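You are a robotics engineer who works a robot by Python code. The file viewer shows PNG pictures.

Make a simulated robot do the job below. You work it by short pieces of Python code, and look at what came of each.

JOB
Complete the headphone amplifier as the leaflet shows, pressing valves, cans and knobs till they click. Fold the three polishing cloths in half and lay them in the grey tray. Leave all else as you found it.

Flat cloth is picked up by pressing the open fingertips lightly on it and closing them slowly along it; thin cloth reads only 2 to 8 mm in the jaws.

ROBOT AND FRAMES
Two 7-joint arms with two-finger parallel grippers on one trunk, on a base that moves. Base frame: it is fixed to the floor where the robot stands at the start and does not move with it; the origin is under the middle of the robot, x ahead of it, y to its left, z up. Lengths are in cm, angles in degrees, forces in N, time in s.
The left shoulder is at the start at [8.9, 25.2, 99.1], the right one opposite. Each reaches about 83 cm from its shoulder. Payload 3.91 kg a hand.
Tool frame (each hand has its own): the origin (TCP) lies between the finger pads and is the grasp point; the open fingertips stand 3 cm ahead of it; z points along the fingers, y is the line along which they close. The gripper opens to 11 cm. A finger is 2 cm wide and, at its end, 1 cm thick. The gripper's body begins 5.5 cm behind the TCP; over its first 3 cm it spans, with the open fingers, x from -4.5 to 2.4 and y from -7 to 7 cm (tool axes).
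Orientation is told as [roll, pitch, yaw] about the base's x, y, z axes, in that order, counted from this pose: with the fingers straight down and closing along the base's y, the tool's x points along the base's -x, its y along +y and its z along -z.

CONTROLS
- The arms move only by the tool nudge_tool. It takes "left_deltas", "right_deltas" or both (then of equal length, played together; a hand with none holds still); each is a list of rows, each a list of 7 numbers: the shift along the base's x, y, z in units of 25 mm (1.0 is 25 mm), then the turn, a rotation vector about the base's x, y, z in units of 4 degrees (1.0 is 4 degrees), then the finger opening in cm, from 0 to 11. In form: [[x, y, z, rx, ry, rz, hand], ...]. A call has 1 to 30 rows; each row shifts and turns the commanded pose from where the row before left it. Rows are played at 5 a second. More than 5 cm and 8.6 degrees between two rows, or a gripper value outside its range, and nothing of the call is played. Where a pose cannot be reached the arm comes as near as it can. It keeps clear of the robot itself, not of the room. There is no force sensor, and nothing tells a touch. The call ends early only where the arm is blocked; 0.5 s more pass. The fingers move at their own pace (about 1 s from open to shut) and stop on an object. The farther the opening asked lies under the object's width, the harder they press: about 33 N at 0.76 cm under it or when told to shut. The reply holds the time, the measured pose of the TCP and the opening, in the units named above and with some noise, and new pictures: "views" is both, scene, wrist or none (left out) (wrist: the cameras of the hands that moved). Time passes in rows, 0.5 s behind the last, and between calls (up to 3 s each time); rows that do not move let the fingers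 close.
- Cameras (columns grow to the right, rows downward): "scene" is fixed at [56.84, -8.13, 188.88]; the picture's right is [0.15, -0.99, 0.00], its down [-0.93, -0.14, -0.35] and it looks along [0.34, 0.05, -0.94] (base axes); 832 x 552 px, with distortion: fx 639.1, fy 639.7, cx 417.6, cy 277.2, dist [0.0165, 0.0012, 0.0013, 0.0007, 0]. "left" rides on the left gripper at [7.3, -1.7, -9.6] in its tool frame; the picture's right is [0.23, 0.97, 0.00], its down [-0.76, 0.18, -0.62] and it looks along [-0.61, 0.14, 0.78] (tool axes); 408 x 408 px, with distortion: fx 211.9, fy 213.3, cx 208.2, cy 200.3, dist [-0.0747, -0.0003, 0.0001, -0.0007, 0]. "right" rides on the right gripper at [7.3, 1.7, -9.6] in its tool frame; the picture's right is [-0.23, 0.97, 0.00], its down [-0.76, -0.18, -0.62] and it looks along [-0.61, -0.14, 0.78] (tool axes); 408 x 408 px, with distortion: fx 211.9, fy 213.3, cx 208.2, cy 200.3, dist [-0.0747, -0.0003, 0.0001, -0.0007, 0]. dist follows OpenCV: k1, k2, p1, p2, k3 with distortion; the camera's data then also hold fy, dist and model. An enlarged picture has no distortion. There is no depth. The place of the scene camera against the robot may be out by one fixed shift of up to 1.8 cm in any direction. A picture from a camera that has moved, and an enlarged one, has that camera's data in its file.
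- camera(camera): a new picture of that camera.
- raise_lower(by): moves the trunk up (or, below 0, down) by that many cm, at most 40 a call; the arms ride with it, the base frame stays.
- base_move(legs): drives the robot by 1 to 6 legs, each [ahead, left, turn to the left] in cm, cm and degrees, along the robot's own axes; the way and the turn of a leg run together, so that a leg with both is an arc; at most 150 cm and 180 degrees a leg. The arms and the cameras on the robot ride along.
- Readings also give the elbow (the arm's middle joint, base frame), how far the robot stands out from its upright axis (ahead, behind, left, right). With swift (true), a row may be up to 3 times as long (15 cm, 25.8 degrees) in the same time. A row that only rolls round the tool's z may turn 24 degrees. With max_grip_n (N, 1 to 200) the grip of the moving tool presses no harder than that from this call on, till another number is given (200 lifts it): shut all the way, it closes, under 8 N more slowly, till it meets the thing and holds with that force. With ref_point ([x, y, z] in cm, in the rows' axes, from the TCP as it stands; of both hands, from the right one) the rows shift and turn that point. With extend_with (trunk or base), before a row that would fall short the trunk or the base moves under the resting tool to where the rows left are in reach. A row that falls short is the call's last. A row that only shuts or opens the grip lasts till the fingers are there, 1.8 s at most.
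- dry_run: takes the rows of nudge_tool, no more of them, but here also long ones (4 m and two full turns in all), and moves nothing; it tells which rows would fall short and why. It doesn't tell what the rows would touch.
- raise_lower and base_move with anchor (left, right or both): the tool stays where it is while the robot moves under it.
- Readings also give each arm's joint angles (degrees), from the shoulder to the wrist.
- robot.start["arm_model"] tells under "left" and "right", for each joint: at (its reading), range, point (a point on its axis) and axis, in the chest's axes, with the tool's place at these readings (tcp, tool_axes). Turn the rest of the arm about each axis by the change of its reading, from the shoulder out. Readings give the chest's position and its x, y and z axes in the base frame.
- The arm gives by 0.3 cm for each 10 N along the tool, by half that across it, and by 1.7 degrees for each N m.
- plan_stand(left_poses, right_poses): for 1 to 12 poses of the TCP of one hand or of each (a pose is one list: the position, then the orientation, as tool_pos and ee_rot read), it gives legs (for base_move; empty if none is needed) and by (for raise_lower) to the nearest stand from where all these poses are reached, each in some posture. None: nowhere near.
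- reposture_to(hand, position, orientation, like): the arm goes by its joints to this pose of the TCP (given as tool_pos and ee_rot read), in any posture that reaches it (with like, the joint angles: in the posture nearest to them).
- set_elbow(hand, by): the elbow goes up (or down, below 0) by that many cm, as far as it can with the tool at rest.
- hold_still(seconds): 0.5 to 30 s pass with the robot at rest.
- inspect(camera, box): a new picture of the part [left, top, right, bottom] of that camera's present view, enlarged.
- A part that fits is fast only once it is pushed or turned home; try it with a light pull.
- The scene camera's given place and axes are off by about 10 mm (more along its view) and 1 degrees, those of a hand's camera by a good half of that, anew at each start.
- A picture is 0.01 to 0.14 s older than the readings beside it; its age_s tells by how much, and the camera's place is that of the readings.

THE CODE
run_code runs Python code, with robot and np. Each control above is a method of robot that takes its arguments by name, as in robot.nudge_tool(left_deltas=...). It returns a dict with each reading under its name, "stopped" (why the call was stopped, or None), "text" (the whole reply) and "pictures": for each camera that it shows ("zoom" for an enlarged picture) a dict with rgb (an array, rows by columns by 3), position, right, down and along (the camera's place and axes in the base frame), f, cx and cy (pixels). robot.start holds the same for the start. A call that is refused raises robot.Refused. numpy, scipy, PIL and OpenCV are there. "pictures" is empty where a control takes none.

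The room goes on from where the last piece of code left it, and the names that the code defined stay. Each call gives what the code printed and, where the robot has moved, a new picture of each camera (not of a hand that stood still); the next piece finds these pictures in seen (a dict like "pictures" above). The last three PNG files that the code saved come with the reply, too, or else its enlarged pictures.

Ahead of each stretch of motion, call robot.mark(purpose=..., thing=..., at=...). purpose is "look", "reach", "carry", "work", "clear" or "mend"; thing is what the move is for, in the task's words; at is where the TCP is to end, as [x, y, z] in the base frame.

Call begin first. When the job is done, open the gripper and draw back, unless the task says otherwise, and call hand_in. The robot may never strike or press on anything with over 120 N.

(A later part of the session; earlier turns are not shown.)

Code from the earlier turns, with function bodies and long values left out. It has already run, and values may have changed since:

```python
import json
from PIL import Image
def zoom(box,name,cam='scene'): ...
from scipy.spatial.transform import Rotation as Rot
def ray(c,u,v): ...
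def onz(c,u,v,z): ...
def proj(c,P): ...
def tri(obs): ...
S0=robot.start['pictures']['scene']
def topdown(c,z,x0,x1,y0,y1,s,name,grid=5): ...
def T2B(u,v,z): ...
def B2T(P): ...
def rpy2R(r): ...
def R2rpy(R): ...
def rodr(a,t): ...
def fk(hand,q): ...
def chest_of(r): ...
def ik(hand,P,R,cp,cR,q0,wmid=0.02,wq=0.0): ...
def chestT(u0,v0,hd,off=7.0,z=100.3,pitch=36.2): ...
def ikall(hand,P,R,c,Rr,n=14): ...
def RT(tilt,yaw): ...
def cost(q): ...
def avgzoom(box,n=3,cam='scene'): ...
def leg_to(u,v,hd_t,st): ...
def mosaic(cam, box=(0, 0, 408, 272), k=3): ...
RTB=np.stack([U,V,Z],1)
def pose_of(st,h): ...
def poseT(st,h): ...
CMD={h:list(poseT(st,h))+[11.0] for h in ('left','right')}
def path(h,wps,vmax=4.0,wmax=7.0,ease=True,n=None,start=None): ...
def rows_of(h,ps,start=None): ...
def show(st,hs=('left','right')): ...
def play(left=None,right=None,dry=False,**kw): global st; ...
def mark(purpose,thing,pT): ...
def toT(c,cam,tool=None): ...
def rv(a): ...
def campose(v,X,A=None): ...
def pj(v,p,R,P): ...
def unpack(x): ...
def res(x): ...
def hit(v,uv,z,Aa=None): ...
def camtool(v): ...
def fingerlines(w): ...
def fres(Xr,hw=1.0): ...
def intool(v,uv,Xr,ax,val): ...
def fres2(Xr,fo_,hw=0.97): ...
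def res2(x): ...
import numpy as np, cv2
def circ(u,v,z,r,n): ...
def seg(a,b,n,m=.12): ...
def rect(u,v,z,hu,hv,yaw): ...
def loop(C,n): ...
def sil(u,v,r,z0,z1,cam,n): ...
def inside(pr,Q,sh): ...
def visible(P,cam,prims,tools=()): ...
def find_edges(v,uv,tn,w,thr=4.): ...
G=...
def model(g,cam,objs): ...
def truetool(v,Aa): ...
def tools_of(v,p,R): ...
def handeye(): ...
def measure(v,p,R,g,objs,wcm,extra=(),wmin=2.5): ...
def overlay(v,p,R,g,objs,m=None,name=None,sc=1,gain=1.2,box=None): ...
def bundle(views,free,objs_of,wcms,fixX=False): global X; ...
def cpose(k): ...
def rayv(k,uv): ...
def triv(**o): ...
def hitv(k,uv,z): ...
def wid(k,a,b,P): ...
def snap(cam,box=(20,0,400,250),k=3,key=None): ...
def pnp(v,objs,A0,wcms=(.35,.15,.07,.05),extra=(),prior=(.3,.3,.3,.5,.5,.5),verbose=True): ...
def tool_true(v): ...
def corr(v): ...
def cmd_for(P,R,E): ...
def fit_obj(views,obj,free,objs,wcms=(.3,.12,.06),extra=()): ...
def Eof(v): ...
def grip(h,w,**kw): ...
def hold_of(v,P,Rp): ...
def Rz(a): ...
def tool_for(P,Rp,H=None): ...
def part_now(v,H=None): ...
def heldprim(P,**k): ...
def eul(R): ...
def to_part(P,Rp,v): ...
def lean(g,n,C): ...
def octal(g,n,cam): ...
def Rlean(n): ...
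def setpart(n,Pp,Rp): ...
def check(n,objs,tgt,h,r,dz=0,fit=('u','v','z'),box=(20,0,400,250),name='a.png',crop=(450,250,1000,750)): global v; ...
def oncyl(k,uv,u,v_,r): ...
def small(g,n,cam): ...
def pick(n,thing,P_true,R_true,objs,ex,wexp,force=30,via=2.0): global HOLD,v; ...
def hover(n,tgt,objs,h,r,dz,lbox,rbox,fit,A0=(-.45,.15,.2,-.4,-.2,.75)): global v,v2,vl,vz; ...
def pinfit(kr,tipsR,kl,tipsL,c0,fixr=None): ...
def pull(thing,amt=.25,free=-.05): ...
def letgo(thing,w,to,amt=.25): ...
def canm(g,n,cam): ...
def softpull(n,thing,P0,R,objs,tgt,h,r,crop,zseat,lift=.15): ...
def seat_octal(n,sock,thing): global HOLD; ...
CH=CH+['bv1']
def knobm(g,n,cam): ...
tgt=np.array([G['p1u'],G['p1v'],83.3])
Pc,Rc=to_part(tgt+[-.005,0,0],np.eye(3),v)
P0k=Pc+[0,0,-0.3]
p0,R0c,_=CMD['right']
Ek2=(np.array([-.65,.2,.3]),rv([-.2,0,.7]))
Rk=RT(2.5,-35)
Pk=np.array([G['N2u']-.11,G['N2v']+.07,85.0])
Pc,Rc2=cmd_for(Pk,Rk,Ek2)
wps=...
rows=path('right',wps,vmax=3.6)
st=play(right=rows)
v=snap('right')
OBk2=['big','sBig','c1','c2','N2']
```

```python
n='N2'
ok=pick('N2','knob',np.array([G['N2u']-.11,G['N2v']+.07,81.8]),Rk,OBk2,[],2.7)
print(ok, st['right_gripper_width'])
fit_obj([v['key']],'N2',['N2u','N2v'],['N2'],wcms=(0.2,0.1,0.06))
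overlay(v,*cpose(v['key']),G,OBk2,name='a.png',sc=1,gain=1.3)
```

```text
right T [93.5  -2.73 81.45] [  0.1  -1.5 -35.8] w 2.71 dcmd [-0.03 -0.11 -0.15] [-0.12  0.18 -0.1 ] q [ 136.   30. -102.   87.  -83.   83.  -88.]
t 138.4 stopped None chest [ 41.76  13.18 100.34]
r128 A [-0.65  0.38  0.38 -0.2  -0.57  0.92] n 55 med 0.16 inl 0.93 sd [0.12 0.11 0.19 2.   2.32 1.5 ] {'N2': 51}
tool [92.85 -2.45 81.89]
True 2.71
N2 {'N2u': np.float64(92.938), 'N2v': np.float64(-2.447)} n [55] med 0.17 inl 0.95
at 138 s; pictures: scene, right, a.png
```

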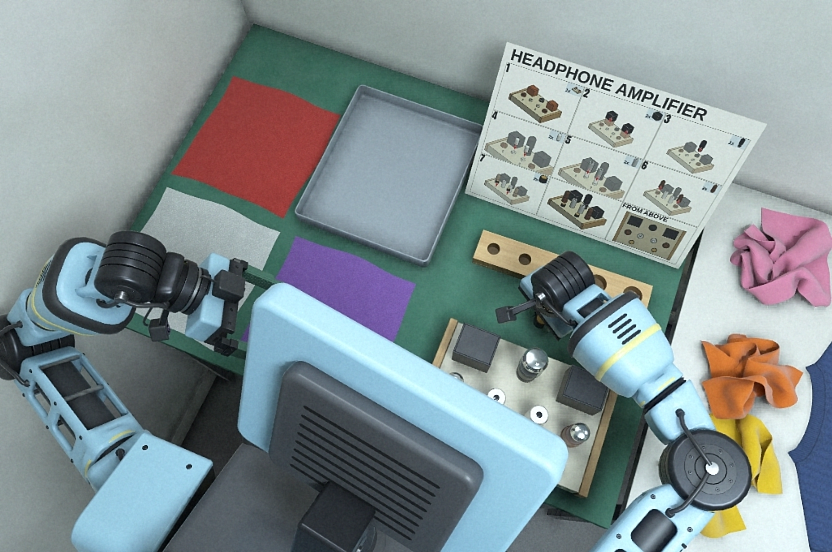

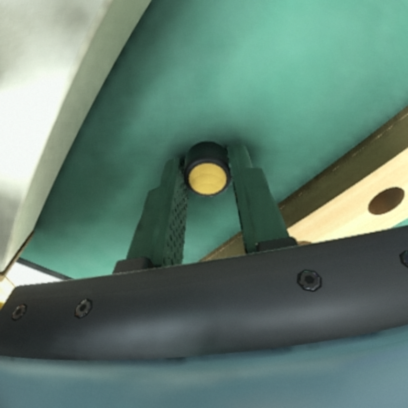

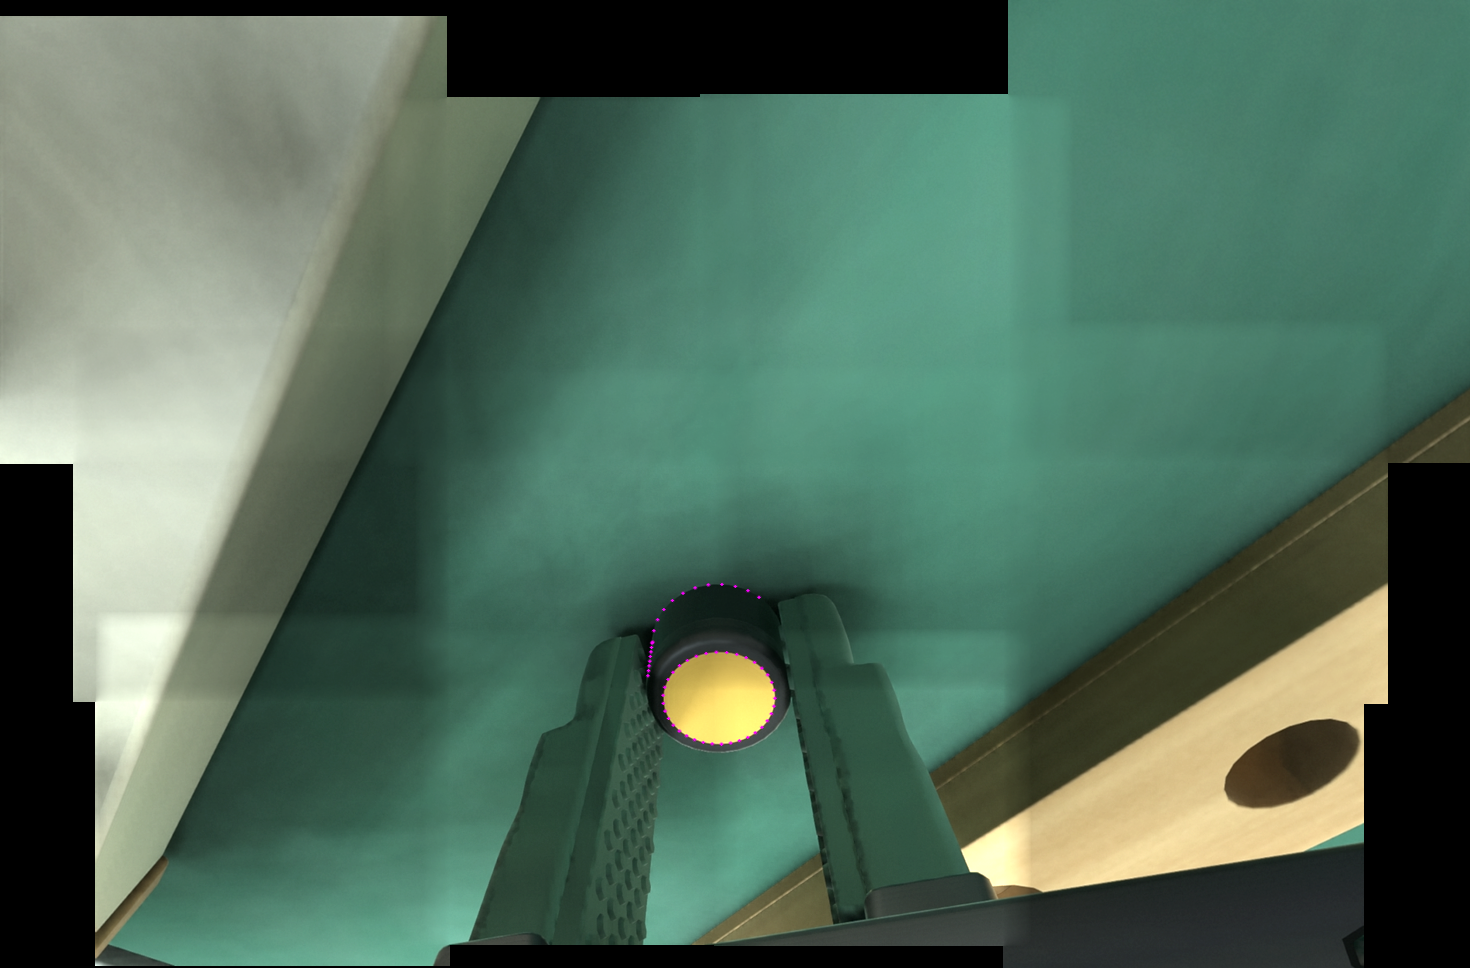

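```python
HOLD=hold_of(v,np.array([G['N2u'],G['N2v'],G['N2z']]),Rlean('N2'))
tgt=np.array([G['p2u'],G['p2v'],85.0])
Pt,Rt=tool_for(tgt,Rz(35))
Ep=(np.array([-.3,.05,.17]),rv([-.3,-.2,.75]))
Pc,Rc=cmd_for(Pt,Rt,Ep)
print(Pt,R2rpy(Rt),Pc,R2rpy(Rc))
p0,R0c,_=CMD['right']
wps=[(p0+[0,0,6.0],R0c,0),(np.array([92.3,-3,94.5]),R0c,0),(np.array([87,-4.5,99]),RT(2.5,-28),0),(np.array([79,-7,99.3]),RT(2.5,-14),0),(np.array([72.5,-8.2,96.8]),RT(2.5,-3),0),(Pc+[0,0,4],Rc,0),(Pc,Rc,0)]
rows=path('right',wps,vmax=3.3)
d=play(right=rows,dry=True)
if d['text'].startswith('every'):
    mark('carry','knob',Pc)
    st=play(right=rows)
    hover('N2',tgt,CH+['N1'],2.0,1.4,0,np.array([0,0,0.]),(160,120,260,220),['N2u','N2v','N2z'],A0=(-.3,.05,.22,-.3,-.25,.8))
```

```text
[69.82 -8.42 88.57] [ 0.06 -2.49 -0.03] [70.12 -8.47 88.4 ] [ 0.36 -2.29 -0.79]
every row is in reach
right T [70.04 -8.52 88.27] [ 0.5 -2.3 -1. ] w 2.71 dcmd [-0.08 -0.05 -0.13] [ 0.14 -0.01 -0.2 ] q [147.  58. -93. 141. -74.  90. -97.]
t 141.9 stopped None chest [ 41.81  13.16 100.21]
r129 A [-0.29  0.12  0.23 -0.4  -0.31  0.73] n 159 med 0.29 inl 0.84 sd [0.1  0.08 0.1  0.46 0.53 0.48] {'K1': 36, 'N1': 59, 'bv1': 1, 'bv2': 6, 'c1': 3, 'c2': 7, 'sB1': 8, 'sB1b': 5, 'sB2': 6, 'sB2b': 1, 'sBigb': 2}
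by hold [69.9  -8.41 84.94] [-0.55  0.06]
l130 A [ 0.36 -0.09  0.03  0.19 -0.26  0.09] n 630 med 0.41 inl 0.80 sd [0.17 0.12 0.14 0.18 0.25 0.2 ] {'K1': 55, 'K2': 68, 'N1': 62, 'big': 64, 'bv1': 37, 'bv2': 61, 'c1': 63, 'c2': 35, 'p2': 5, 'sB1': 21, 'sB1b': 7, 'sB2': 10, 'sB2b': 3, 'sBig': 11, 'sBigb': 3}
N2 {'N2u': np.float64(69.904), 'N2v': np.float64(-8.403), 'N2z': np.float64(84.949)} n [52, 52, 52, 43] med 0.40 inl 0.84
at 142 s; pictures: scene, right, a.png, b.png
```

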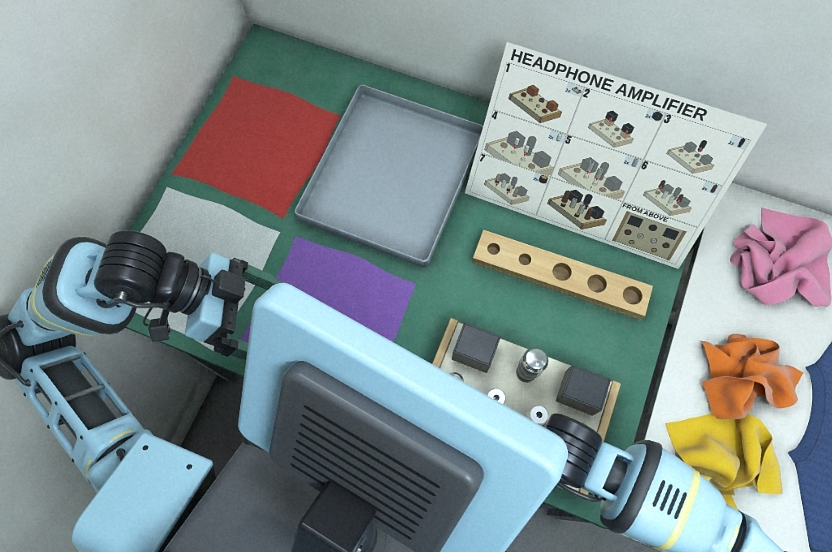

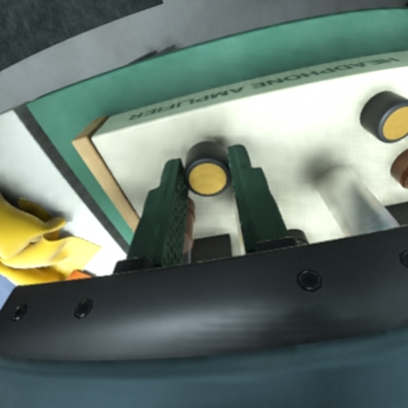

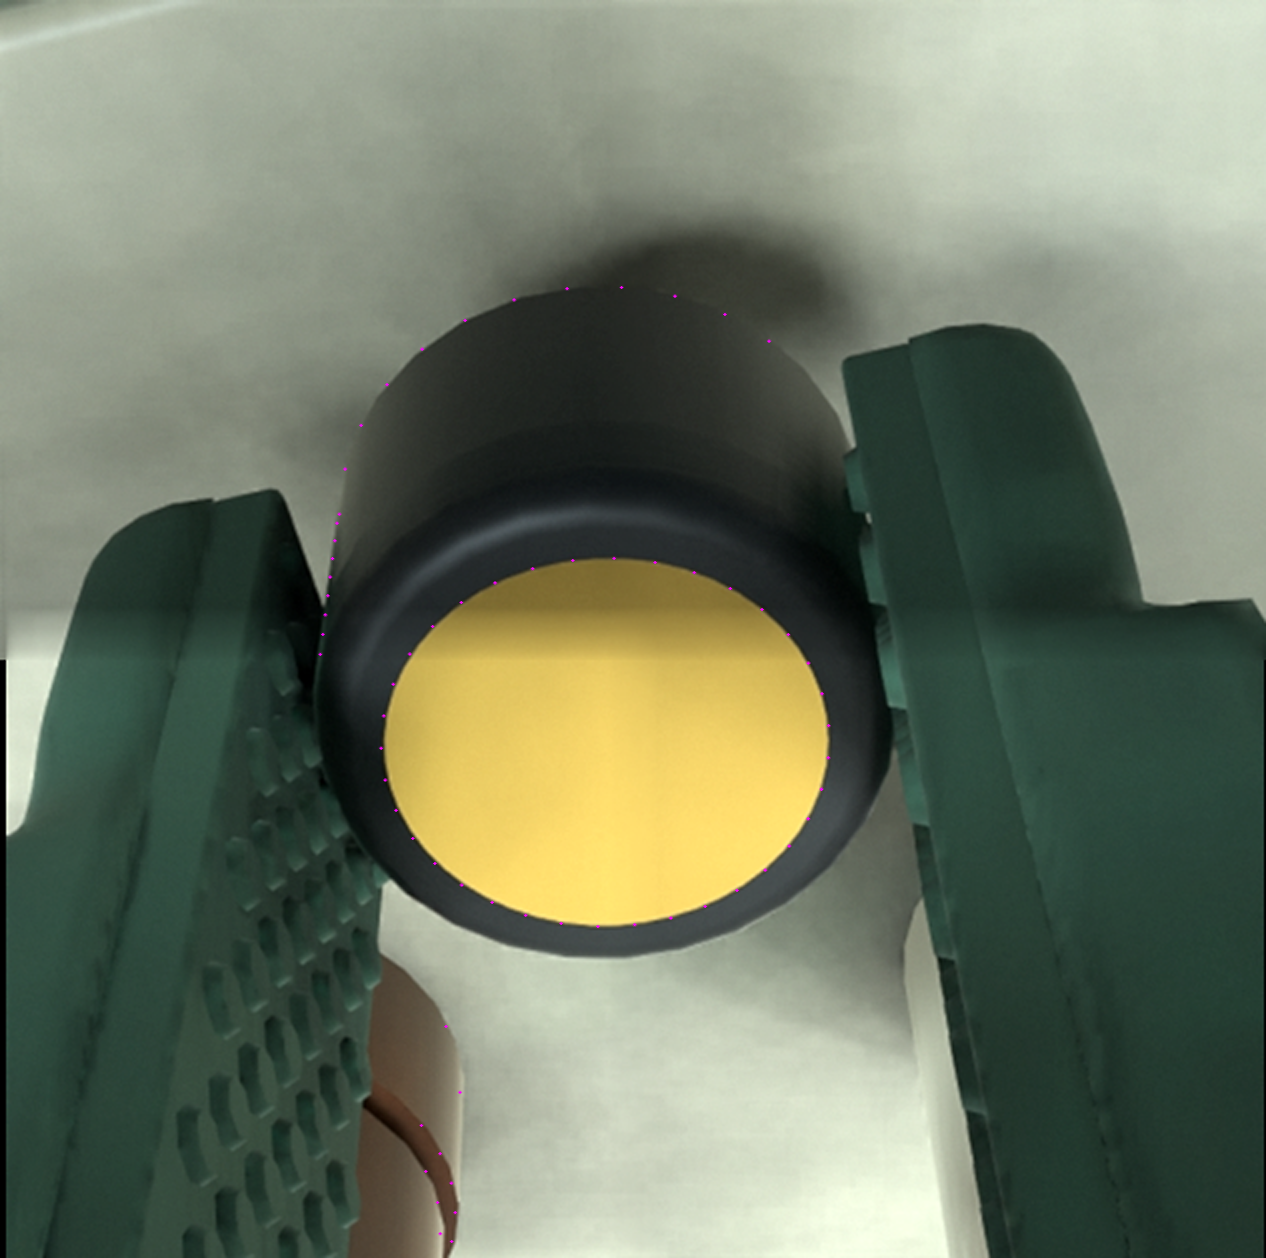

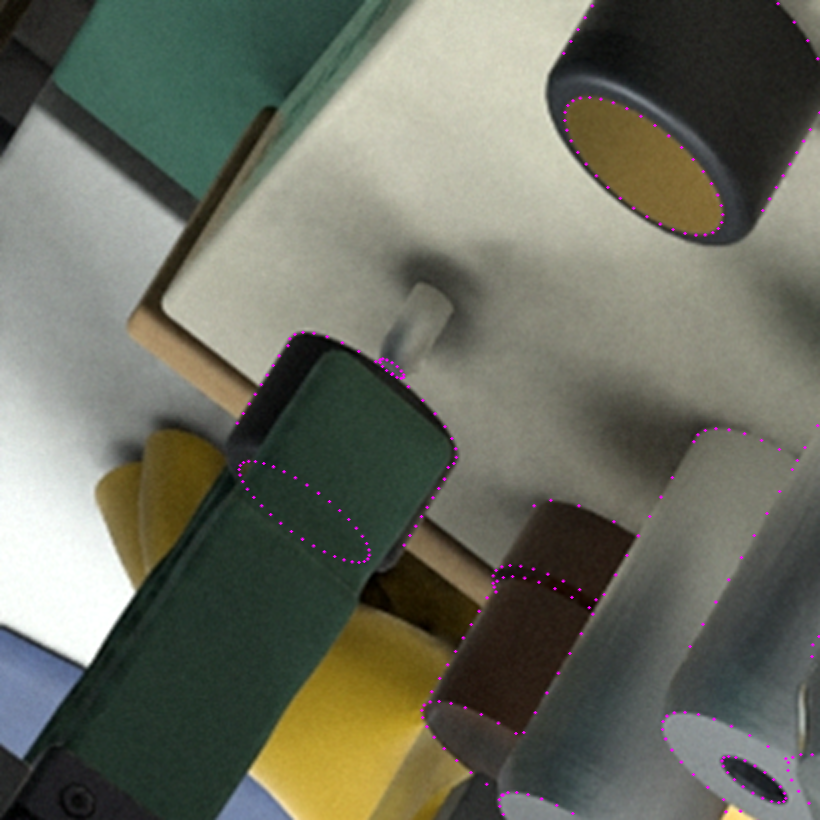

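```python
tgt=np.array([G['p2u'],G['p2v'],83.3])
Pc,Rc=to_part(tgt,Rz(35),v)
print(CMD['right'][0],Pc,R2rpy(Rc))
mark('work','knob',Pc+[0,0,-.95])
st=play(right=path('right',[(Pc+[0,0,1.35],Rc,0),(Pc,Rc,0)],vmax=0.45))
dzf=poseT(st,'right')[0][2]-Pc[2]
print('dz',dzf)
if dzf<0.15:
    st=play(right=path('right',[(Pc+[0,0,-.95],Rc,0)],vmax=0.25,ease=False))
check('N2',CH+['N1'],tgt,2.0,1.4,crop=(450,400,1000,850))
```

```text
[70.12 -8.47 88.4 ] [70.14 -8.43 86.77] [ 0.42 -1.74 -0.47]
right T [70.1  -8.5  86.63] [ 0.3 -1.9 -0.5] w 2.71 dcmd [-0.04 -0.06 -0.14] [-0.12 -0.16 -0.03] q [144.  58. -94. 141. -77.  89. -97.]
t 143.3 stopped None chest [ 41.81  13.16 100.21]
dz -0.13512776412568428
right T [70.06 -8.5  86.38] [ 0.3 -2.  -0.5] w 2.71 dcmd [-0.08 -0.06  0.56] [-0.12 -0.26 -0.03] q [144.  58. -94. 141. -78.  89. -97.]
t 144.4 stopped None chest [ 41.77  13.17 100.22]
r133 A [-0.3   0.15  0.27 -0.37 -0.32  0.76] n 86 med 0.34 inl 0.91 sd [0.17 0.12 0.15 0.84 1.08 0.84] {'K1': 26, 'N1': 40, 'bv2': 3, 'sB1b': 2, 'sB2': 6, 'sB2b': 1}
part by hold [69.89 -8.36 83.09] lean [-0.28  0.23]
N2 {'N2u': np.float64(69.885), 'N2v': np.float64(-8.359), 'N2z': np.float64(83.098)} n [56] med 0.37 inl 0.91
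at 144 s; pictures: scene, right, a.png
```

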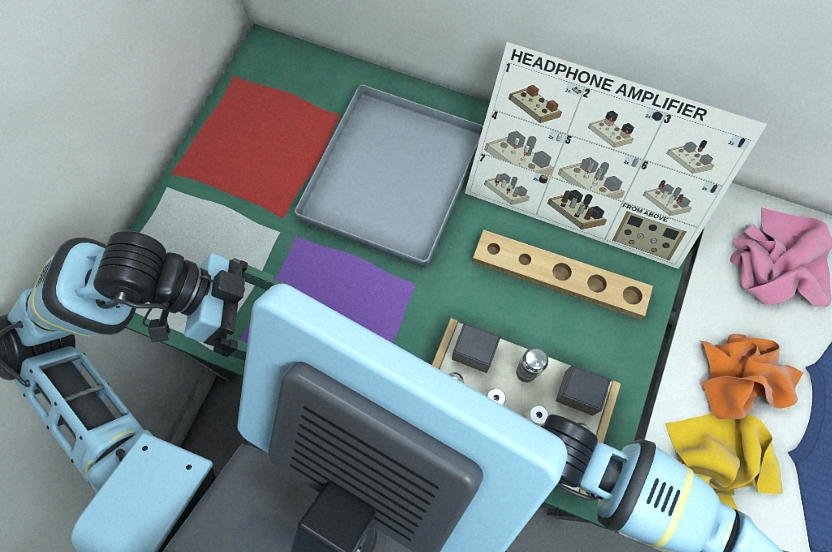

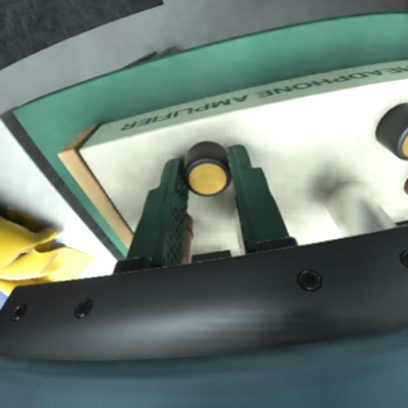

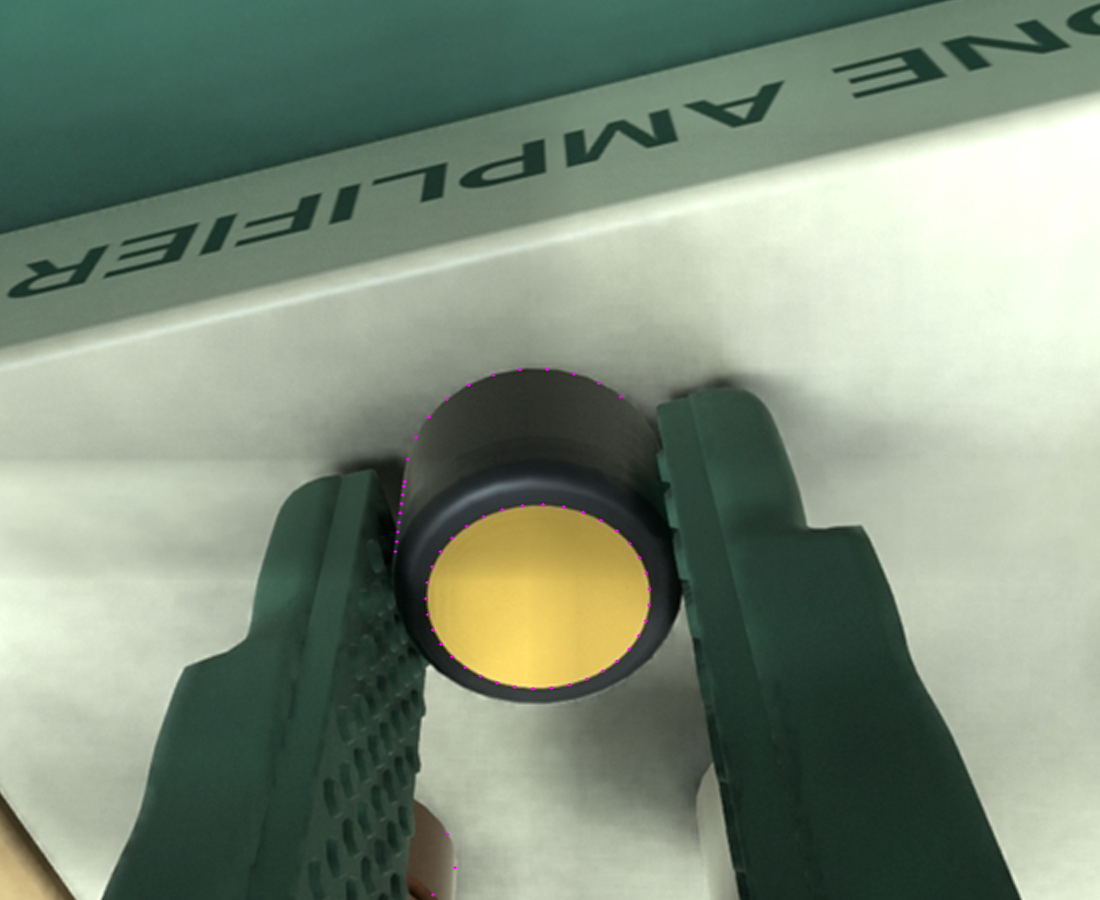

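```python
P0k=Pc+[0,0,-.29]
mark('work','knob, light pull',P0k+[0,0,.2])
st=play(right=path('right',[(P0k+[0,0,-.12],Rc,0)],vmax=0.6,ease=False))
Pa=P0k+[0,0,-.12]
st=play(right=[(Pa,Rc,0)]*3+[(P0k+[0,0,.04],Rc,0),(P0k+[0,0,.2],Rc,0),(P0k+[0,0,.2],Rc,0)],max_grip_n=1.0)
check('N2',CH+['N1'],tgt,2.0,1.4,crop=(450,400,1000,850))
```

```text
right T [70.07 -8.49 86.38] [ 0.4 -2.  -0.5] w 2.71 dcmd [-0.07 -0.06  0.02] [-0.02 -0.26 -0.03] q [144.  58. -94. 142. -78.  89. -97.]
t 144.8 stopped None chest [ 41.81  13.16 100.18]
right T [70.07 -8.5  86.49] [ 0.4 -1.9 -0.5] w 2.81 dcmd [-0.07 -0.07 -0.19] [-0.02 -0.16 -0.03] q [144.  58. -94. 141. -78.  89. -97.]
t 146.6 stopped None chest [ 41.82  13.14 100.19]
r134 A [-0.28  0.13  0.28 -0.39 -0.29  0.8 ] n 89 med 0.32 inl 0.90 sd [0.18 0.11 0.15 0.76 1.08 0.86] {'K1': 26, 'N1': 41, 'bv2': 3, 'sB1b': 3, 'sB2': 6, 'sB2b': 1}
part by hold [69.92 -8.36 83.2 ] lean [-0.11  0.16]
N2 {'N2u': np.float64(69.891), 'N2v': np.float64(-8.359), 'N2z': np.float64(83.1)} n [55] med 0.28 inl 0.93
at 147 s; pictures: scene, a.png
```

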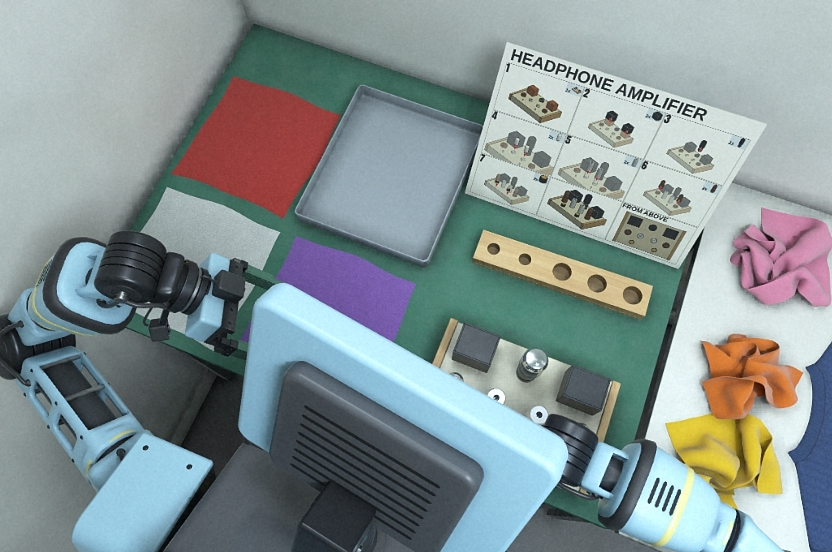

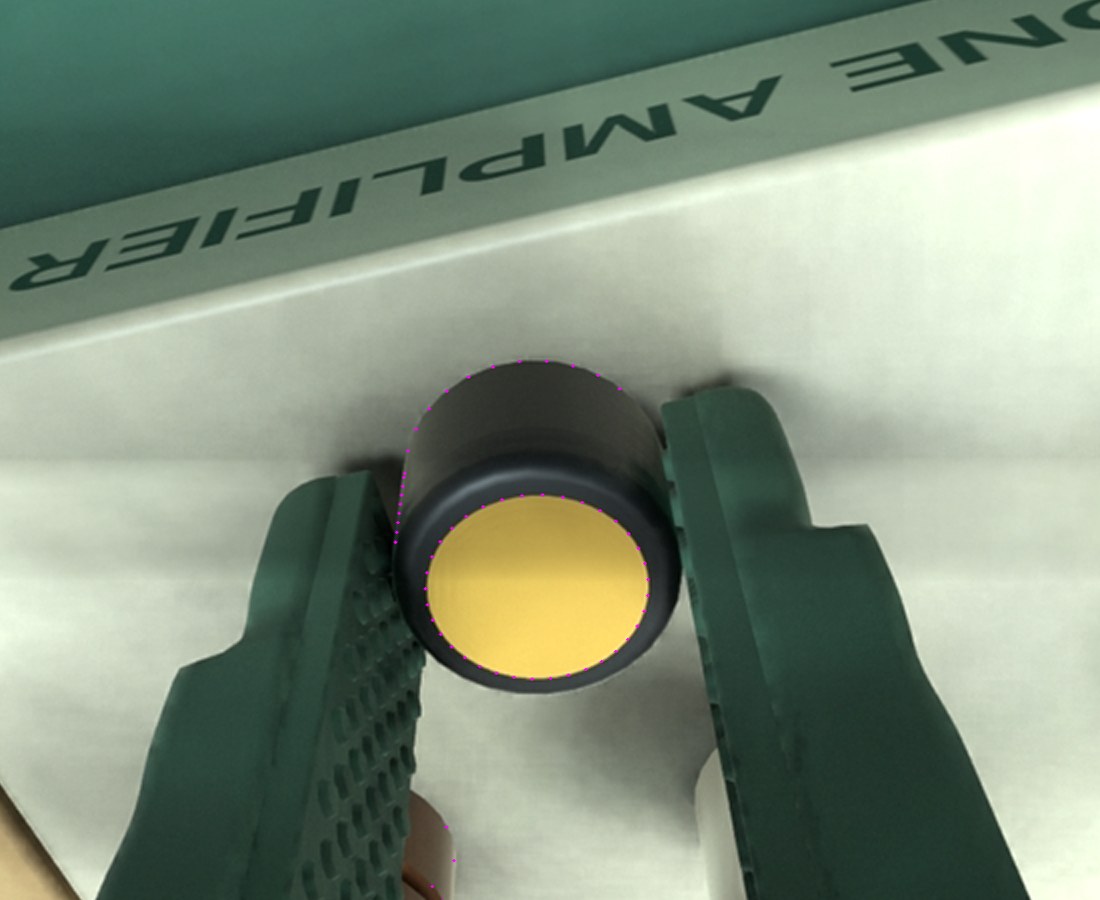

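```python
G.update(N2u=G['p2u'],N2v=G['p2v'],N2z=83.08)
print(robot.start['text'][:3500])
print('-----')
print(st['text'])
print([k for k in robot.start])
for h in ['left','right']:
    m=robot.start['arm_model'][h]
    print(h, m if not isinstance(m,dict) else json.dumps(m)[:1800])
CL0={'red':[(351,40),(512,97),(429,249),(261,185)],'white':[(254,204),(422,270),(326,446),(149,371)],'purple':[(445,277),(624,348),(537,535),(350,453)]}
for k,c in CL0.items(): print(k,[np.round(hitv('zE',uv,78.4)[:2],1).tolist() for uv in c])
for zz in (81,81.8): print('tray',zz,[np.round(hitv('zF',uv,zz)[:2],1).tolist() for uv in [(338,37),(665,146),(512,506),(165,374)]])
```

```text
clock: 0.0
left_tool_pos: [50.48, 9.39, 98.26]
left_ee_rot: [0.0, 0.0, -0.4]
left_gripper_width: 10.99
left_joint angles: [132.4, 22.2, -66.4, 94.2, -81.7, 115.3, -105.4]
left_elbow: [40.49, 35.19, 103.71]
right_tool_pos: [33.49, -27.4, 107.95]
right_ee_rot: [0.5, -0.3, -0.2]
right_gripper_width: 10.99
right_joint angles: [26.3, 125.7, 51.5, 120.3, -39.8, 98.5, -125.2]
right_elbow: [14.49, -50.81, 119.8]
trunk travel left (down, up): [-25.0, 26.4]
robot x, y, heading: [0.32, -0.11, 0.1]
stands out: [55.0, 32.0, 43.0, 59.0]
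chest position: [7.32, 0.01, 100.31]
chest axes: [[0.8068, 0.0, -0.5908], [0.0, 1.0, 0.0], [0.5908, 0.0, 0.8068]]
-----
clock: 146.6
left_tool_pos: [76.94, 17.82, 103.9]
left_ee_rot: [-25.2, -43.2, -59.3]
left_gripper_width: 10.99
left_joint angles: [102.9, 69.0, -23.6, 130.3, -52.6, 80.8, -167.8]
left_elbow: [70.6, 54.4, 96.4]
right_tool_pos: [66.28, -24.28, 86.49]
right_ee_rot: [0.4, -1.9, -13.7]
right_gripper_width: 2.81
right_joint angles: [143.8, 58.4, -93.9, 141.4, -77.5, 89.1, -96.7]
right_elbow: [52.2, -51.99, 104.8]
right joints allow a turn about the tool's z of: [270.0, -70.0]
trunk travel left (down, up): [-25.0, 26.4]
robot x, y, heading: [36.69, 5.14, -12.8]
stands out: [43.0, 32.0, 64.0, 58.0]
chest position: [43.71, 3.24, 100.19]
chest axes: [[0.7856, -0.1812, -0.5916], [0.2248, 0.9744, 0.0001], [0.5764, -0.1331, 0.8062]]
['stopped', 'text', 'clock', 'left_tool_pos', 'left_ee_rot', 'left_gripper_width', 'left_joint angles', 'left_elbow', 'right_tool_pos', 'right_ee_rot', 'right_gripper_width', 'right_joint angles', 'right_elbow', 'trunk travel left (down, up)', 'robot x, y, heading', 'stands out', 'chest position', 'chest axes', 'pictures', 'arm_model']
left {"at": [132.39, 22.23, -66.38, 94.15, -81.68, 115.33, -105.39], "range": [[-66.0, 170.0], [-23.0, 147.0], [-147.0, 147.0], [2.0, 144.0], [-164.0, 164.0], [-115.0, 115.0], [-172.0, 172.0]], "point": [[2.0, 18.2, 0.0], [2.0, 25.2, 0.0], [8.83, 28.98, 6.23], [24.71, 35.25, 22.36], [26.13, 27.61, 29.09], [24.8, 9.37, 39.18], [28.05, 9.37, 34.74]], "axis": [[0.0, -1.0, 0.0], [-0.6742, 0.0, 0.7386], [-0.6837, -0.3784, -0.6241], [0.7297, -0.3709, -0.5745], [0.0636, 0.8733, -0.483], [0.7793, 0.2589, 0.5707], [-0.5907, -0.0005, 0.8069]], "slides": [false, false, false, false, false, false, false], "tcp": [36.02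, 9.38, 23.85], "tool_axes": [[-0.8069, 0.0068, -0.5907], [0.0051, 1.0, 0.0044], [0.5907, 0.0005, -0.8069]]}
right {"at": [26.32, 125.73, 51.53, 120.33, -39.76, 98.53, -125.19], "range": [[-66.0, 170.0], [-23.0, 147.0], [-147.0, 147.0], [2.0, 144.0], [-164.0, 164.0], [-115.0, 115.0], [-172.0, 172.0]], "point": [[2.0, -18.2, 0.0], [2.0, -25.2, 0.0], [-0.58, -33.3, 5.23], [-5.79, -50.84, 19.96], [-2.41, -44.34, 27.17], [5.29, -27.54, 36.89], [8.56, -27.49, 32.47]], "axis": [[0.0, -1.0, 0.0], [-0.8964, 0.0, -0.4433], [-0.2589, -0.8118, 0.5235], [-0.9257, 0.3633, 0.1056], [0.3689, 0.8046, 0.4654], [-0.6577, 0.5798, -0.4809], [0.5947, 0.0079, -0.8039]], "slides": [false, false, false, false, false, false, false], "tcp": [16.59, -27.39, 21.62], "tool_axes": [[-0.8039, 0.0043, -0.5947], [-0.0013, 1.0, 0.0089], [0.5947, 0.0079, -0.8039]]}
red [[119.6, 73.0], [119.2, 48.3], [94.7, 49.0], [95.1, 73.7]]
white [[92.3, 73.1], [91.7, 48.6], [67.0, 49.4], [67.5, 74.0]]
purple [[91.9, 45.5], [91.3, 20.9], [66.6, 21.9], [67.3, 46.3]]
tray 81 [[125.8, 46.5], [125.7, 19.9], [94.9, 20.1], [95.3, 46.7]]
tray 81.8 [[125.3, 46.2], [125.2, 19.8], [94.6, 20.0], [95.0, 46.4]]
at 147 s; pictures: none, as the robot has not moved
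```

```python
vr=snap('right',box=(0,0,408,140),k=3)
vl2=snap('left',box=(0,0,408,300),k=3)
print(vr.keys())
Image.fromarray(np.clip(vr['rgb']*1.6,0,255).astype(np.uint8)).save('a.png')
Image.fromarray(np.clip(vl2['rgb']*1.2,0,255).astype(np.uint8)).save('b.png')
Image.fromarray(S0['rgb']).save('c.png')
```

```text
dict_keys(['position', 'right', 'down', 'along', 'f', 'cx', 'cy', 'rgb', 'cam', 'spread', 'fs', 'valid', 'Rt', 'pt', 'tool', 'w', 'key'])
at 147 s; pictures: a.png, b.png, c.png
```

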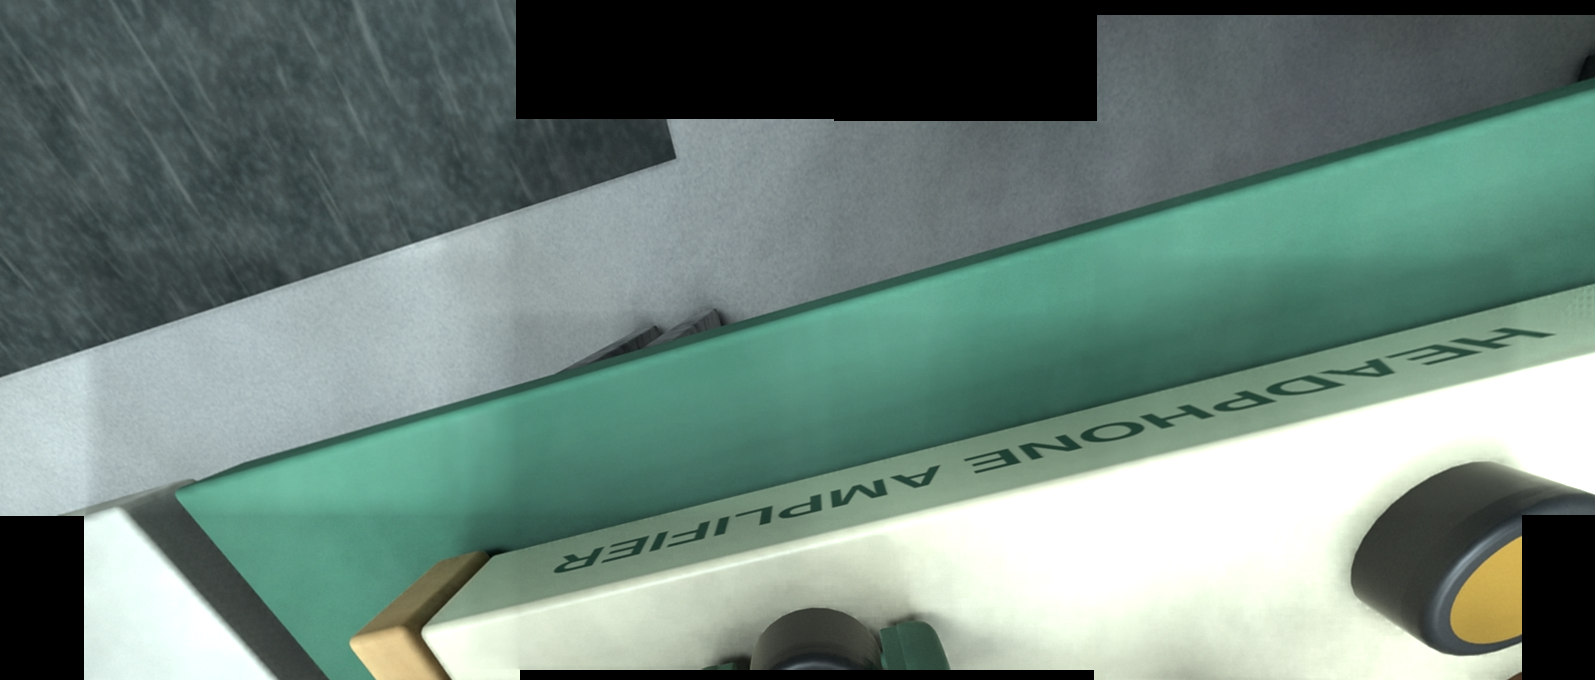

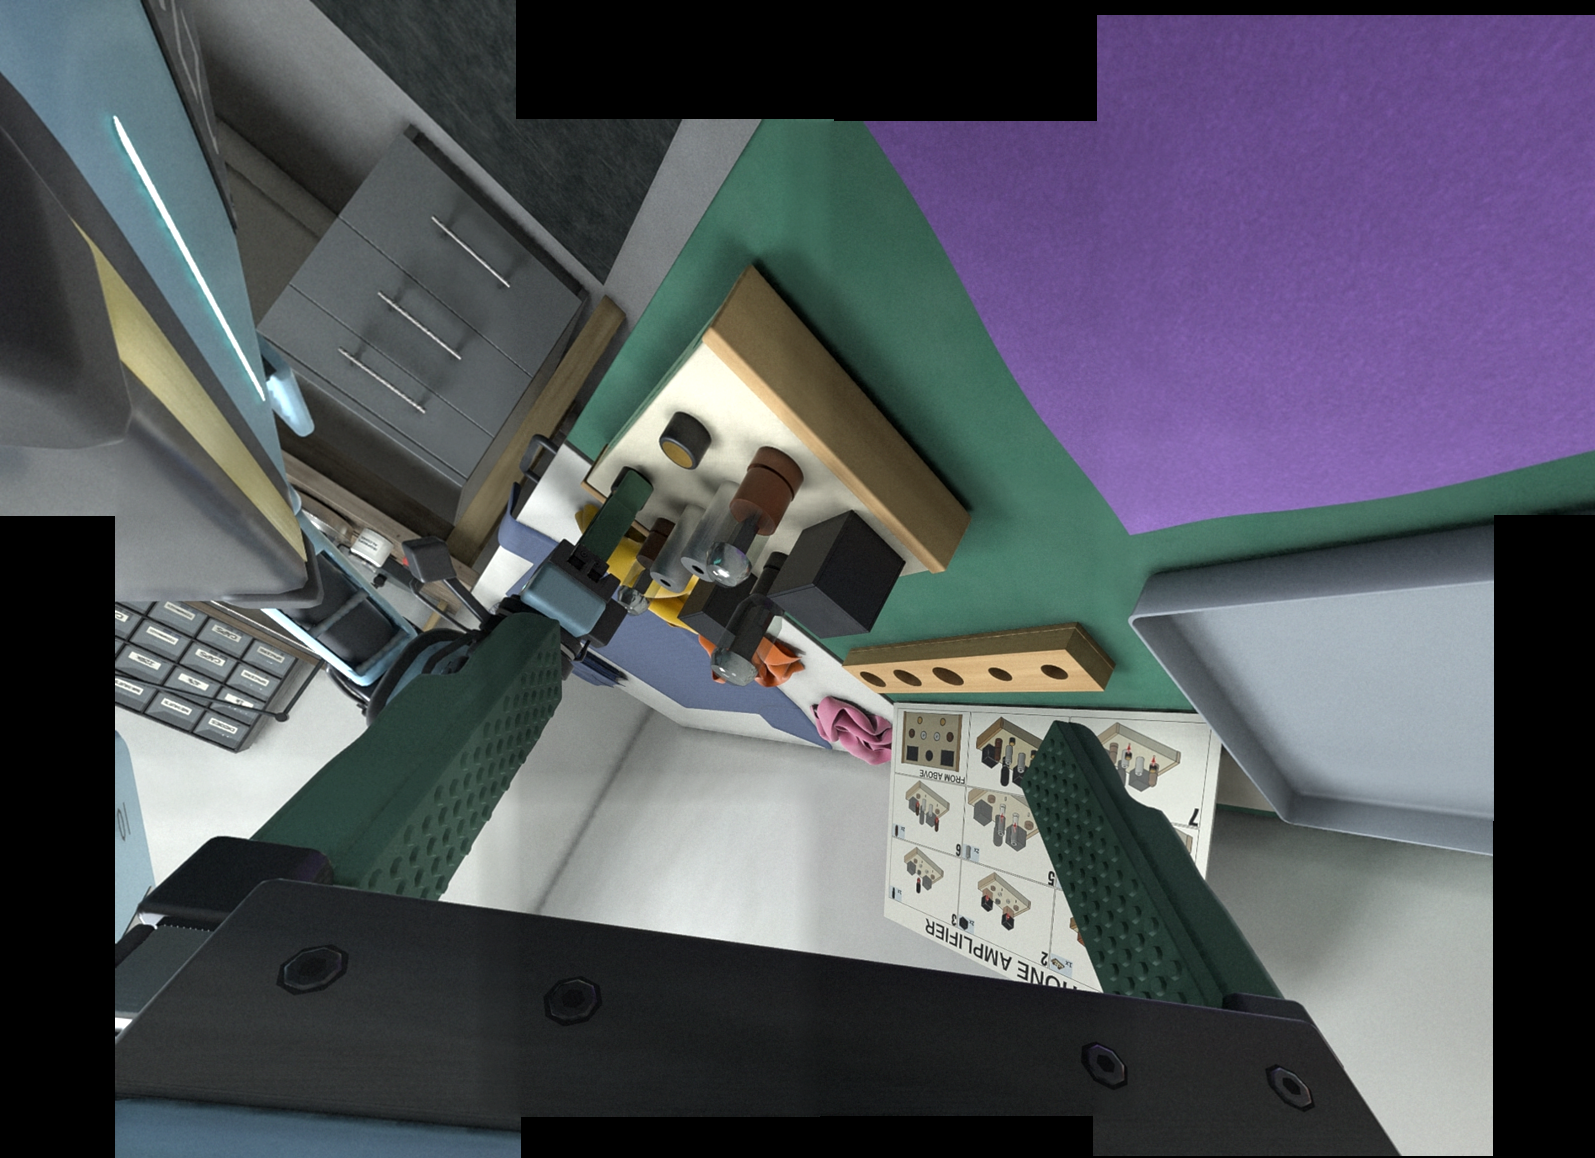

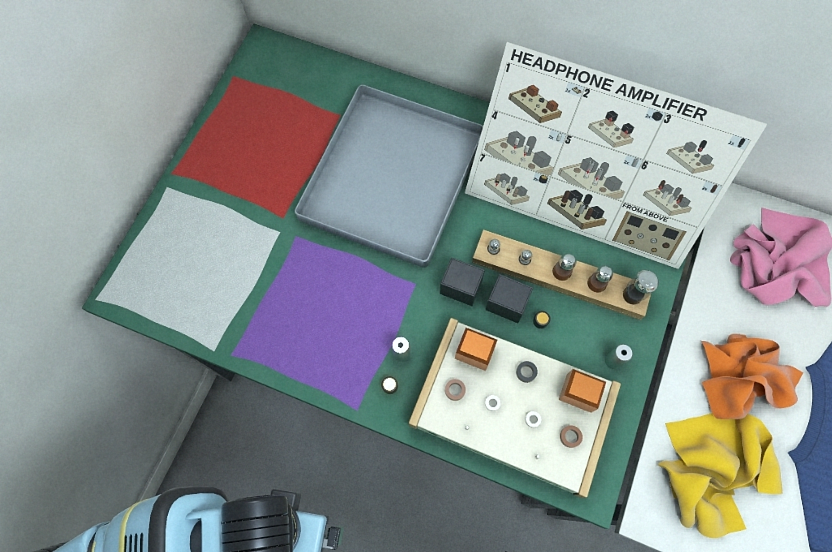

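```python
import inspect as _ins
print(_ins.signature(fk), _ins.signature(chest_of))
c_,R_=chest_of(st); print(c_,R_)
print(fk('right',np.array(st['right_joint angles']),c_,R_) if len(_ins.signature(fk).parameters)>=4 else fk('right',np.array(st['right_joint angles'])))
print(chestT(34.5,13.4,0))
print(RTB, RT(0,0), RT(30,0), RT(0,90), sep='\n')
print(poseT(st,'right'))
```

```text
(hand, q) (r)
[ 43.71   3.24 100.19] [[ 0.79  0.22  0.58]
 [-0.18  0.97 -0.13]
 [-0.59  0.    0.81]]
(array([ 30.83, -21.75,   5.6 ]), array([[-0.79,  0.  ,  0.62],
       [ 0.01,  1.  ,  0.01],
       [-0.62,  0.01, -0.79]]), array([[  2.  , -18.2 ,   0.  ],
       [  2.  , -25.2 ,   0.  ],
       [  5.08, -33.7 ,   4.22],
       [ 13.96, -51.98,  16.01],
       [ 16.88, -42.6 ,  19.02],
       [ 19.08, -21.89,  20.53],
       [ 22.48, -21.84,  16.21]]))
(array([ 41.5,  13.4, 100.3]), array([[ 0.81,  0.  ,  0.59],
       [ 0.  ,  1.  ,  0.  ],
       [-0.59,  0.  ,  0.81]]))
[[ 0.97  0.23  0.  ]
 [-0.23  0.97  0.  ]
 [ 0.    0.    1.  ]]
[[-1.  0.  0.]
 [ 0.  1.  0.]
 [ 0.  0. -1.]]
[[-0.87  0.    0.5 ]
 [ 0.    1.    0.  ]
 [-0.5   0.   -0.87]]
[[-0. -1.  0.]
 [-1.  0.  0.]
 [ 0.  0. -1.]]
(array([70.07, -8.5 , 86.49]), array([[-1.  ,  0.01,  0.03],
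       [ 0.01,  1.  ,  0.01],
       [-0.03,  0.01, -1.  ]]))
at 147 s; pictures: none, as the robot has not moved
```

```python
AMm={h:robot.start['arm_model'][h] for h in ['left','right']}
def rot(a,deg): 
    a=np.asarray(a,float); return Rot.from_rotvec(a/np.linalg.norm(a)*np.radians(deg)).as_matrix()
class Arm:
    def __init__(s,h):
        m=AMm[h]; s.h=h; s.at=np.array(m['at']); s.rng=np.array(m['range']); s.pt=np.array(m['point']); s.ax=np.array(m['axis']); s.ax/=np.linalg.norm(s.ax,axis=1)[:,None]
        s.tcp=np.array(m['tcp']); R=np.array(m['tool_axes']).T; u_,_,vt=np.linalg.svd(R); s.R=u_@vt
        s.S=s.pt[1]; s.W=s.pt[5]; s.wt=s.R.T@(s.W-s.tcp)
        s.q4=np.linspace(20,150,261); s.Ws=np.array([s.pt[3]+rot(s.ax[3],q-s.at[3])@(s.W-s.pt[3]) for q in s.q4]); s.ds=np.linalg.norm(s.Ws-s.S,axis=1)
    def fk(s,q):
        R=np.eye(3); t=np.zeros(3); P=[];Ax=[]
        for i in range(7):
            P.append(R@s.pt[i]+t); Ax.append(R@s.ax[i])
            Ri=rot(s.ax[i],q[i]-s.at[i]); t=t+R@(s.pt[i]-Ri@s.pt[i]); R=R@Ri
        return R@s.tcp+t,R@s.R,np.array(P),np.array(Ax)
    def dec(s,R,a1,a2,a3):
        # R=rot(a1,x)rot(a2,y)rot(a3,z)
        out=[]; b=R@a3
        A_=a1@a3-(a1@a2)*(a2@a3); B_=a1@np.cross(a2,a3); C_=a1@b-(a1@a2)*(a2@a3); r=np.hypot(A_,B_)
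        if abs(C_)>r: return out
        for sg in (1,-1):
            y=np.degrees(np.arctan2(B_,A_)+sg*np.arccos(C_/r)); c=rot(a2,y)@a3
            cp_=c-a1*(a1@c); bp=b-a1*(a1@b); x=np.degrees(np.arctan2(a1@np.cross(cp_,bp),cp_@bp))
            R3=(rot(a1,x)@rot(a2,y)).T@R; z=np.degrees(Rot.from_matrix(R3).as_rotvec()@a3)
            out.append(np.array([x,y,z]))
        return out
    def frame(s,w,e):
        x=w/np.linalg.norm(w); y=e-x*(x@e); y/=np.linalg.norm(y); return np.stack([x,y,np.cross(x,y)],1)
    def sols(s,P,R,c,Rc,psi):
        Pc=Rc.T@(P-c); Rl=Rc.T@R; W=Pc+Rl@s.wt; w=W-s.S; d=np.linalg.norm(w)
        if d>s.ds[0] or d<s.ds[-1]: return []
        q4=np.interp(-d,-s.ds,s.q4); R4=rot(s.ax[3],q4-s.at[3]); W0=s.pt[3]+R4@(s.W-s.pt[3])
        up=Rc.T@np.array([0,0,1.]); x=w/d; up=up-x*(x@up); up/=np.linalg.norm(up); out=np.cross(up,x)*(1 if s.h=='left' else -1)
        e=np.cos(np.radians(psi))*out+np.sin(np.radians(psi))*up
        Rs=s.frame(w,e)@s.frame(W0-s.S,s.pt[3]-s.S).T
        res=[]
        for a in s.dec(Rs,*s.ax[:3]):
            for b in s.dec((Rs@R4).T@Rl@s.R.T,*s.ax[4:]):
                q=np.r_[a+s.at[:3],q4,b+s.at[4:]]; mid=s.rng.mean(1); q=(q-mid+180)%360-180+mid; res.append(q)
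        return res
    def marg(s,q): return np.minimum(q-s.rng[:,0],s.rng[:,1]-q)
    def world(s,q,c,Rc):
        p,R,P,_=s.fk(q); return Rc@p+c,Rc@R,(Rc@P.T).T+c
    def psi(s,q,c,Rc):
        _,_,P=s.world(q,c,Rc); x=P[5]-P[1]; x/=np.linalg.norm(x); up=np.array([0,0,1.]); up=up-x*(x@up); up/=np.linalg.norm(up); out=np.cross(up,x)*(1 if s.h=='left' else -1); e=P[3]-P[1]
        return np.degrees(np.arctan2(e@up,e@out))
    def track(s,q,P,R,c,Rc,it=6):
        Pc=Rc.T@(P-c); Rl=Rc.T@R; q=q.copy()
        for _ in range(it):
            p,Rq,Pj,Ax=s.fk(q); J=np.vstack([np.cross(Ax,p-Pj).T,Ax.T*20]); e=np.r_[Pc-p,Rot.from_matrix(Rl@Rq.T).as_rotvec()*20]
            q=q+np.degrees(J.T@np.linalg.solve(J@J.T+1e-2*np.eye(6),e))
        return q
ARM={h:Arm(h) for h in AMm}
def chT(st):
    c,R=chest_of(st); return B2T(c),RTB.T@R
c_,R_=chT(st)
for h in ARM:
    a=ARM[h]; q=np.array(st[h+'_joint angles']); p,R,P=a.world(q,c_,R_); ps=a.psi(q,c_,R_)
    print(h,p,poseT(st,h)[0],'elbow',P[3],B2T(np.array(st[h+'_elbow'])),'psi',ps, 'd range',a.ds[0],np.interp(144,a.q4,a.ds))
    print([np.round(x) for x in a.sols(p,R,c_,R_,ps)])
a=ARM['right']
def simpath(a,q,wps,c,Rc,step=2.):
    p,R,_=a.world(q,c,Rc); out=[]
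    for (p1,R1) in wps:
        n_=int(max(np.linalg.norm(p1-p)/step,np.degrees(Rot.from_matrix(R1@R.T).magnitude())/5))+1; w=Rot.from_matrix(R1@R.T).as_rotvec()
        for k in range(1,n_+1):
            q=a.track(q,p+(p1-p)*k/n_,Rot.from_rotvec(w*k/n_).as_matrix()@R,c,Rc,3); out.append(q)
        p,R=p1,R1
    return np.array(out)
q=np.array([136,30,-102,87,-83,83,-88.])
Q=simpath(a,q,[(np.array(x,float),y) for x,y in [((93.5,-2.7,87.5),RT(1.5,-35.8)),((92.3,-3,94.5),RT(1.5,-35.8)),((87,-4.5,99),RT(2.5,-28)),((79,-7,99.3),RT(2.5,-14)),((72.5,-8.2,96.8),RT(2.5,-3)),((70.1,-8.5,92),RT(2.3,-1)),((70.1,-8.5,88.3),RT(2.3,-1))]],c_,R_)
print(np.round(Q[-1]),'real [147 58 -93 141 -74 90 -97]',a.psi(q,c_,R_),a.psi(Q[-1],c_,R_),a.psi(np.array([147,58,-93,141,-74,90,-97.]),c_,R_))
q=np.array([139,5,-99,110,-82,78,-75.])
Q=simpath(a,q,[(np.array(x,float),RT(2.5,-.8)) for x in [(72.3,18.5,85.6),(70.9,16,88.6),(70.2,10,89.3),(70.14,3.5,88.2)]],c_,R_)
print(np.round(Q[-1]),'real [146 33 -93 133 -75 85 -80]',a.psi(q,c_,R_),a.psi(Q[-1],c_,R_),a.psi(np.array([146,33,-93,133,-75,85,-80.]),c_,R_))
q=np.array([144,32,-94,134,-78,84,-79.])
Q=simpath(a,q,[(np.array(x,float),y) for x,y in [((70.1,3.6,91),RT(2.5,-.8)),((72.5,3,96),RT(3,-3)),((79,1,99),RT(3,-14)),((87,-1.5,99),RT(3,-28)),((92.8,-2.6,94.7),RT(2.4,-35.8)),((93.44,-2.6,84.5),RT(2.4,-35.8))]],c_,R_)
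print(np.round(Q[-1]),'real [139 30 -101 87 -81 86 -88]',a.psi(q,c_,R_),a.psi(Q[-1],c_,R_),a.psi(np.array([139,30,-101,87,-81,86,-88.]),c_,R_))
```

```text
left [ 70.82  34.92 103.92] [ 70.84  34.92 103.9 ] elbow [56.29 69.03 96.36] [56.31 69.08 96.4 ] psi -33.03671239577798 d range 64.07278914115082 25.596943714369203
[array([ -77.,  111.,  156.,  130.,  -53.,   81., -168.]), array([-77., 111., 156., 130., 127., -81.,  12.]), array([ 103.,   69.,  -24.,  130.,  -53.,   81., -168.]), array([103.,  69., -24., 130., 127., -81.,  12.])]
right [70.06 -8.51 86.46] [70.07 -8.5  86.49] elbow [ 62.73 -38.77 104.83] [ 62.69 -38.7  104.8 ] psi 3.8130992292271992 d range 64.0634340268234 25.60026389516399
[array([-36., 122.,  86., 141., -77.,  89., -97.]), array([-36., 122.,  86., 141., 103., -89.,  83.]), array([144.,  58., -94., 141., -77.,  89., -97.]), array([144.,  58., -94., 141., 103., -89.,  83.])]
[146.  58. -93. 141. -74.  91. -96.] real [147 58 -93 141 -74 90 -97] 10.883413019139477 3.697418389651259 3.980025692267907
[146.  32. -92. 133. -74.  85. -79.] real [146 33 -93 133 -75 85 -80] 14.802353356498925 11.225978954615963 11.177928236652068
[ 139.   30. -101.   87.  -82.   86.  -88.] real [139 30 -101 87 -81 86 -88] 10.933126405974125 10.344487563409341 10.707280392883794
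at 147 s; pictures: none, as the robot has not moved
```

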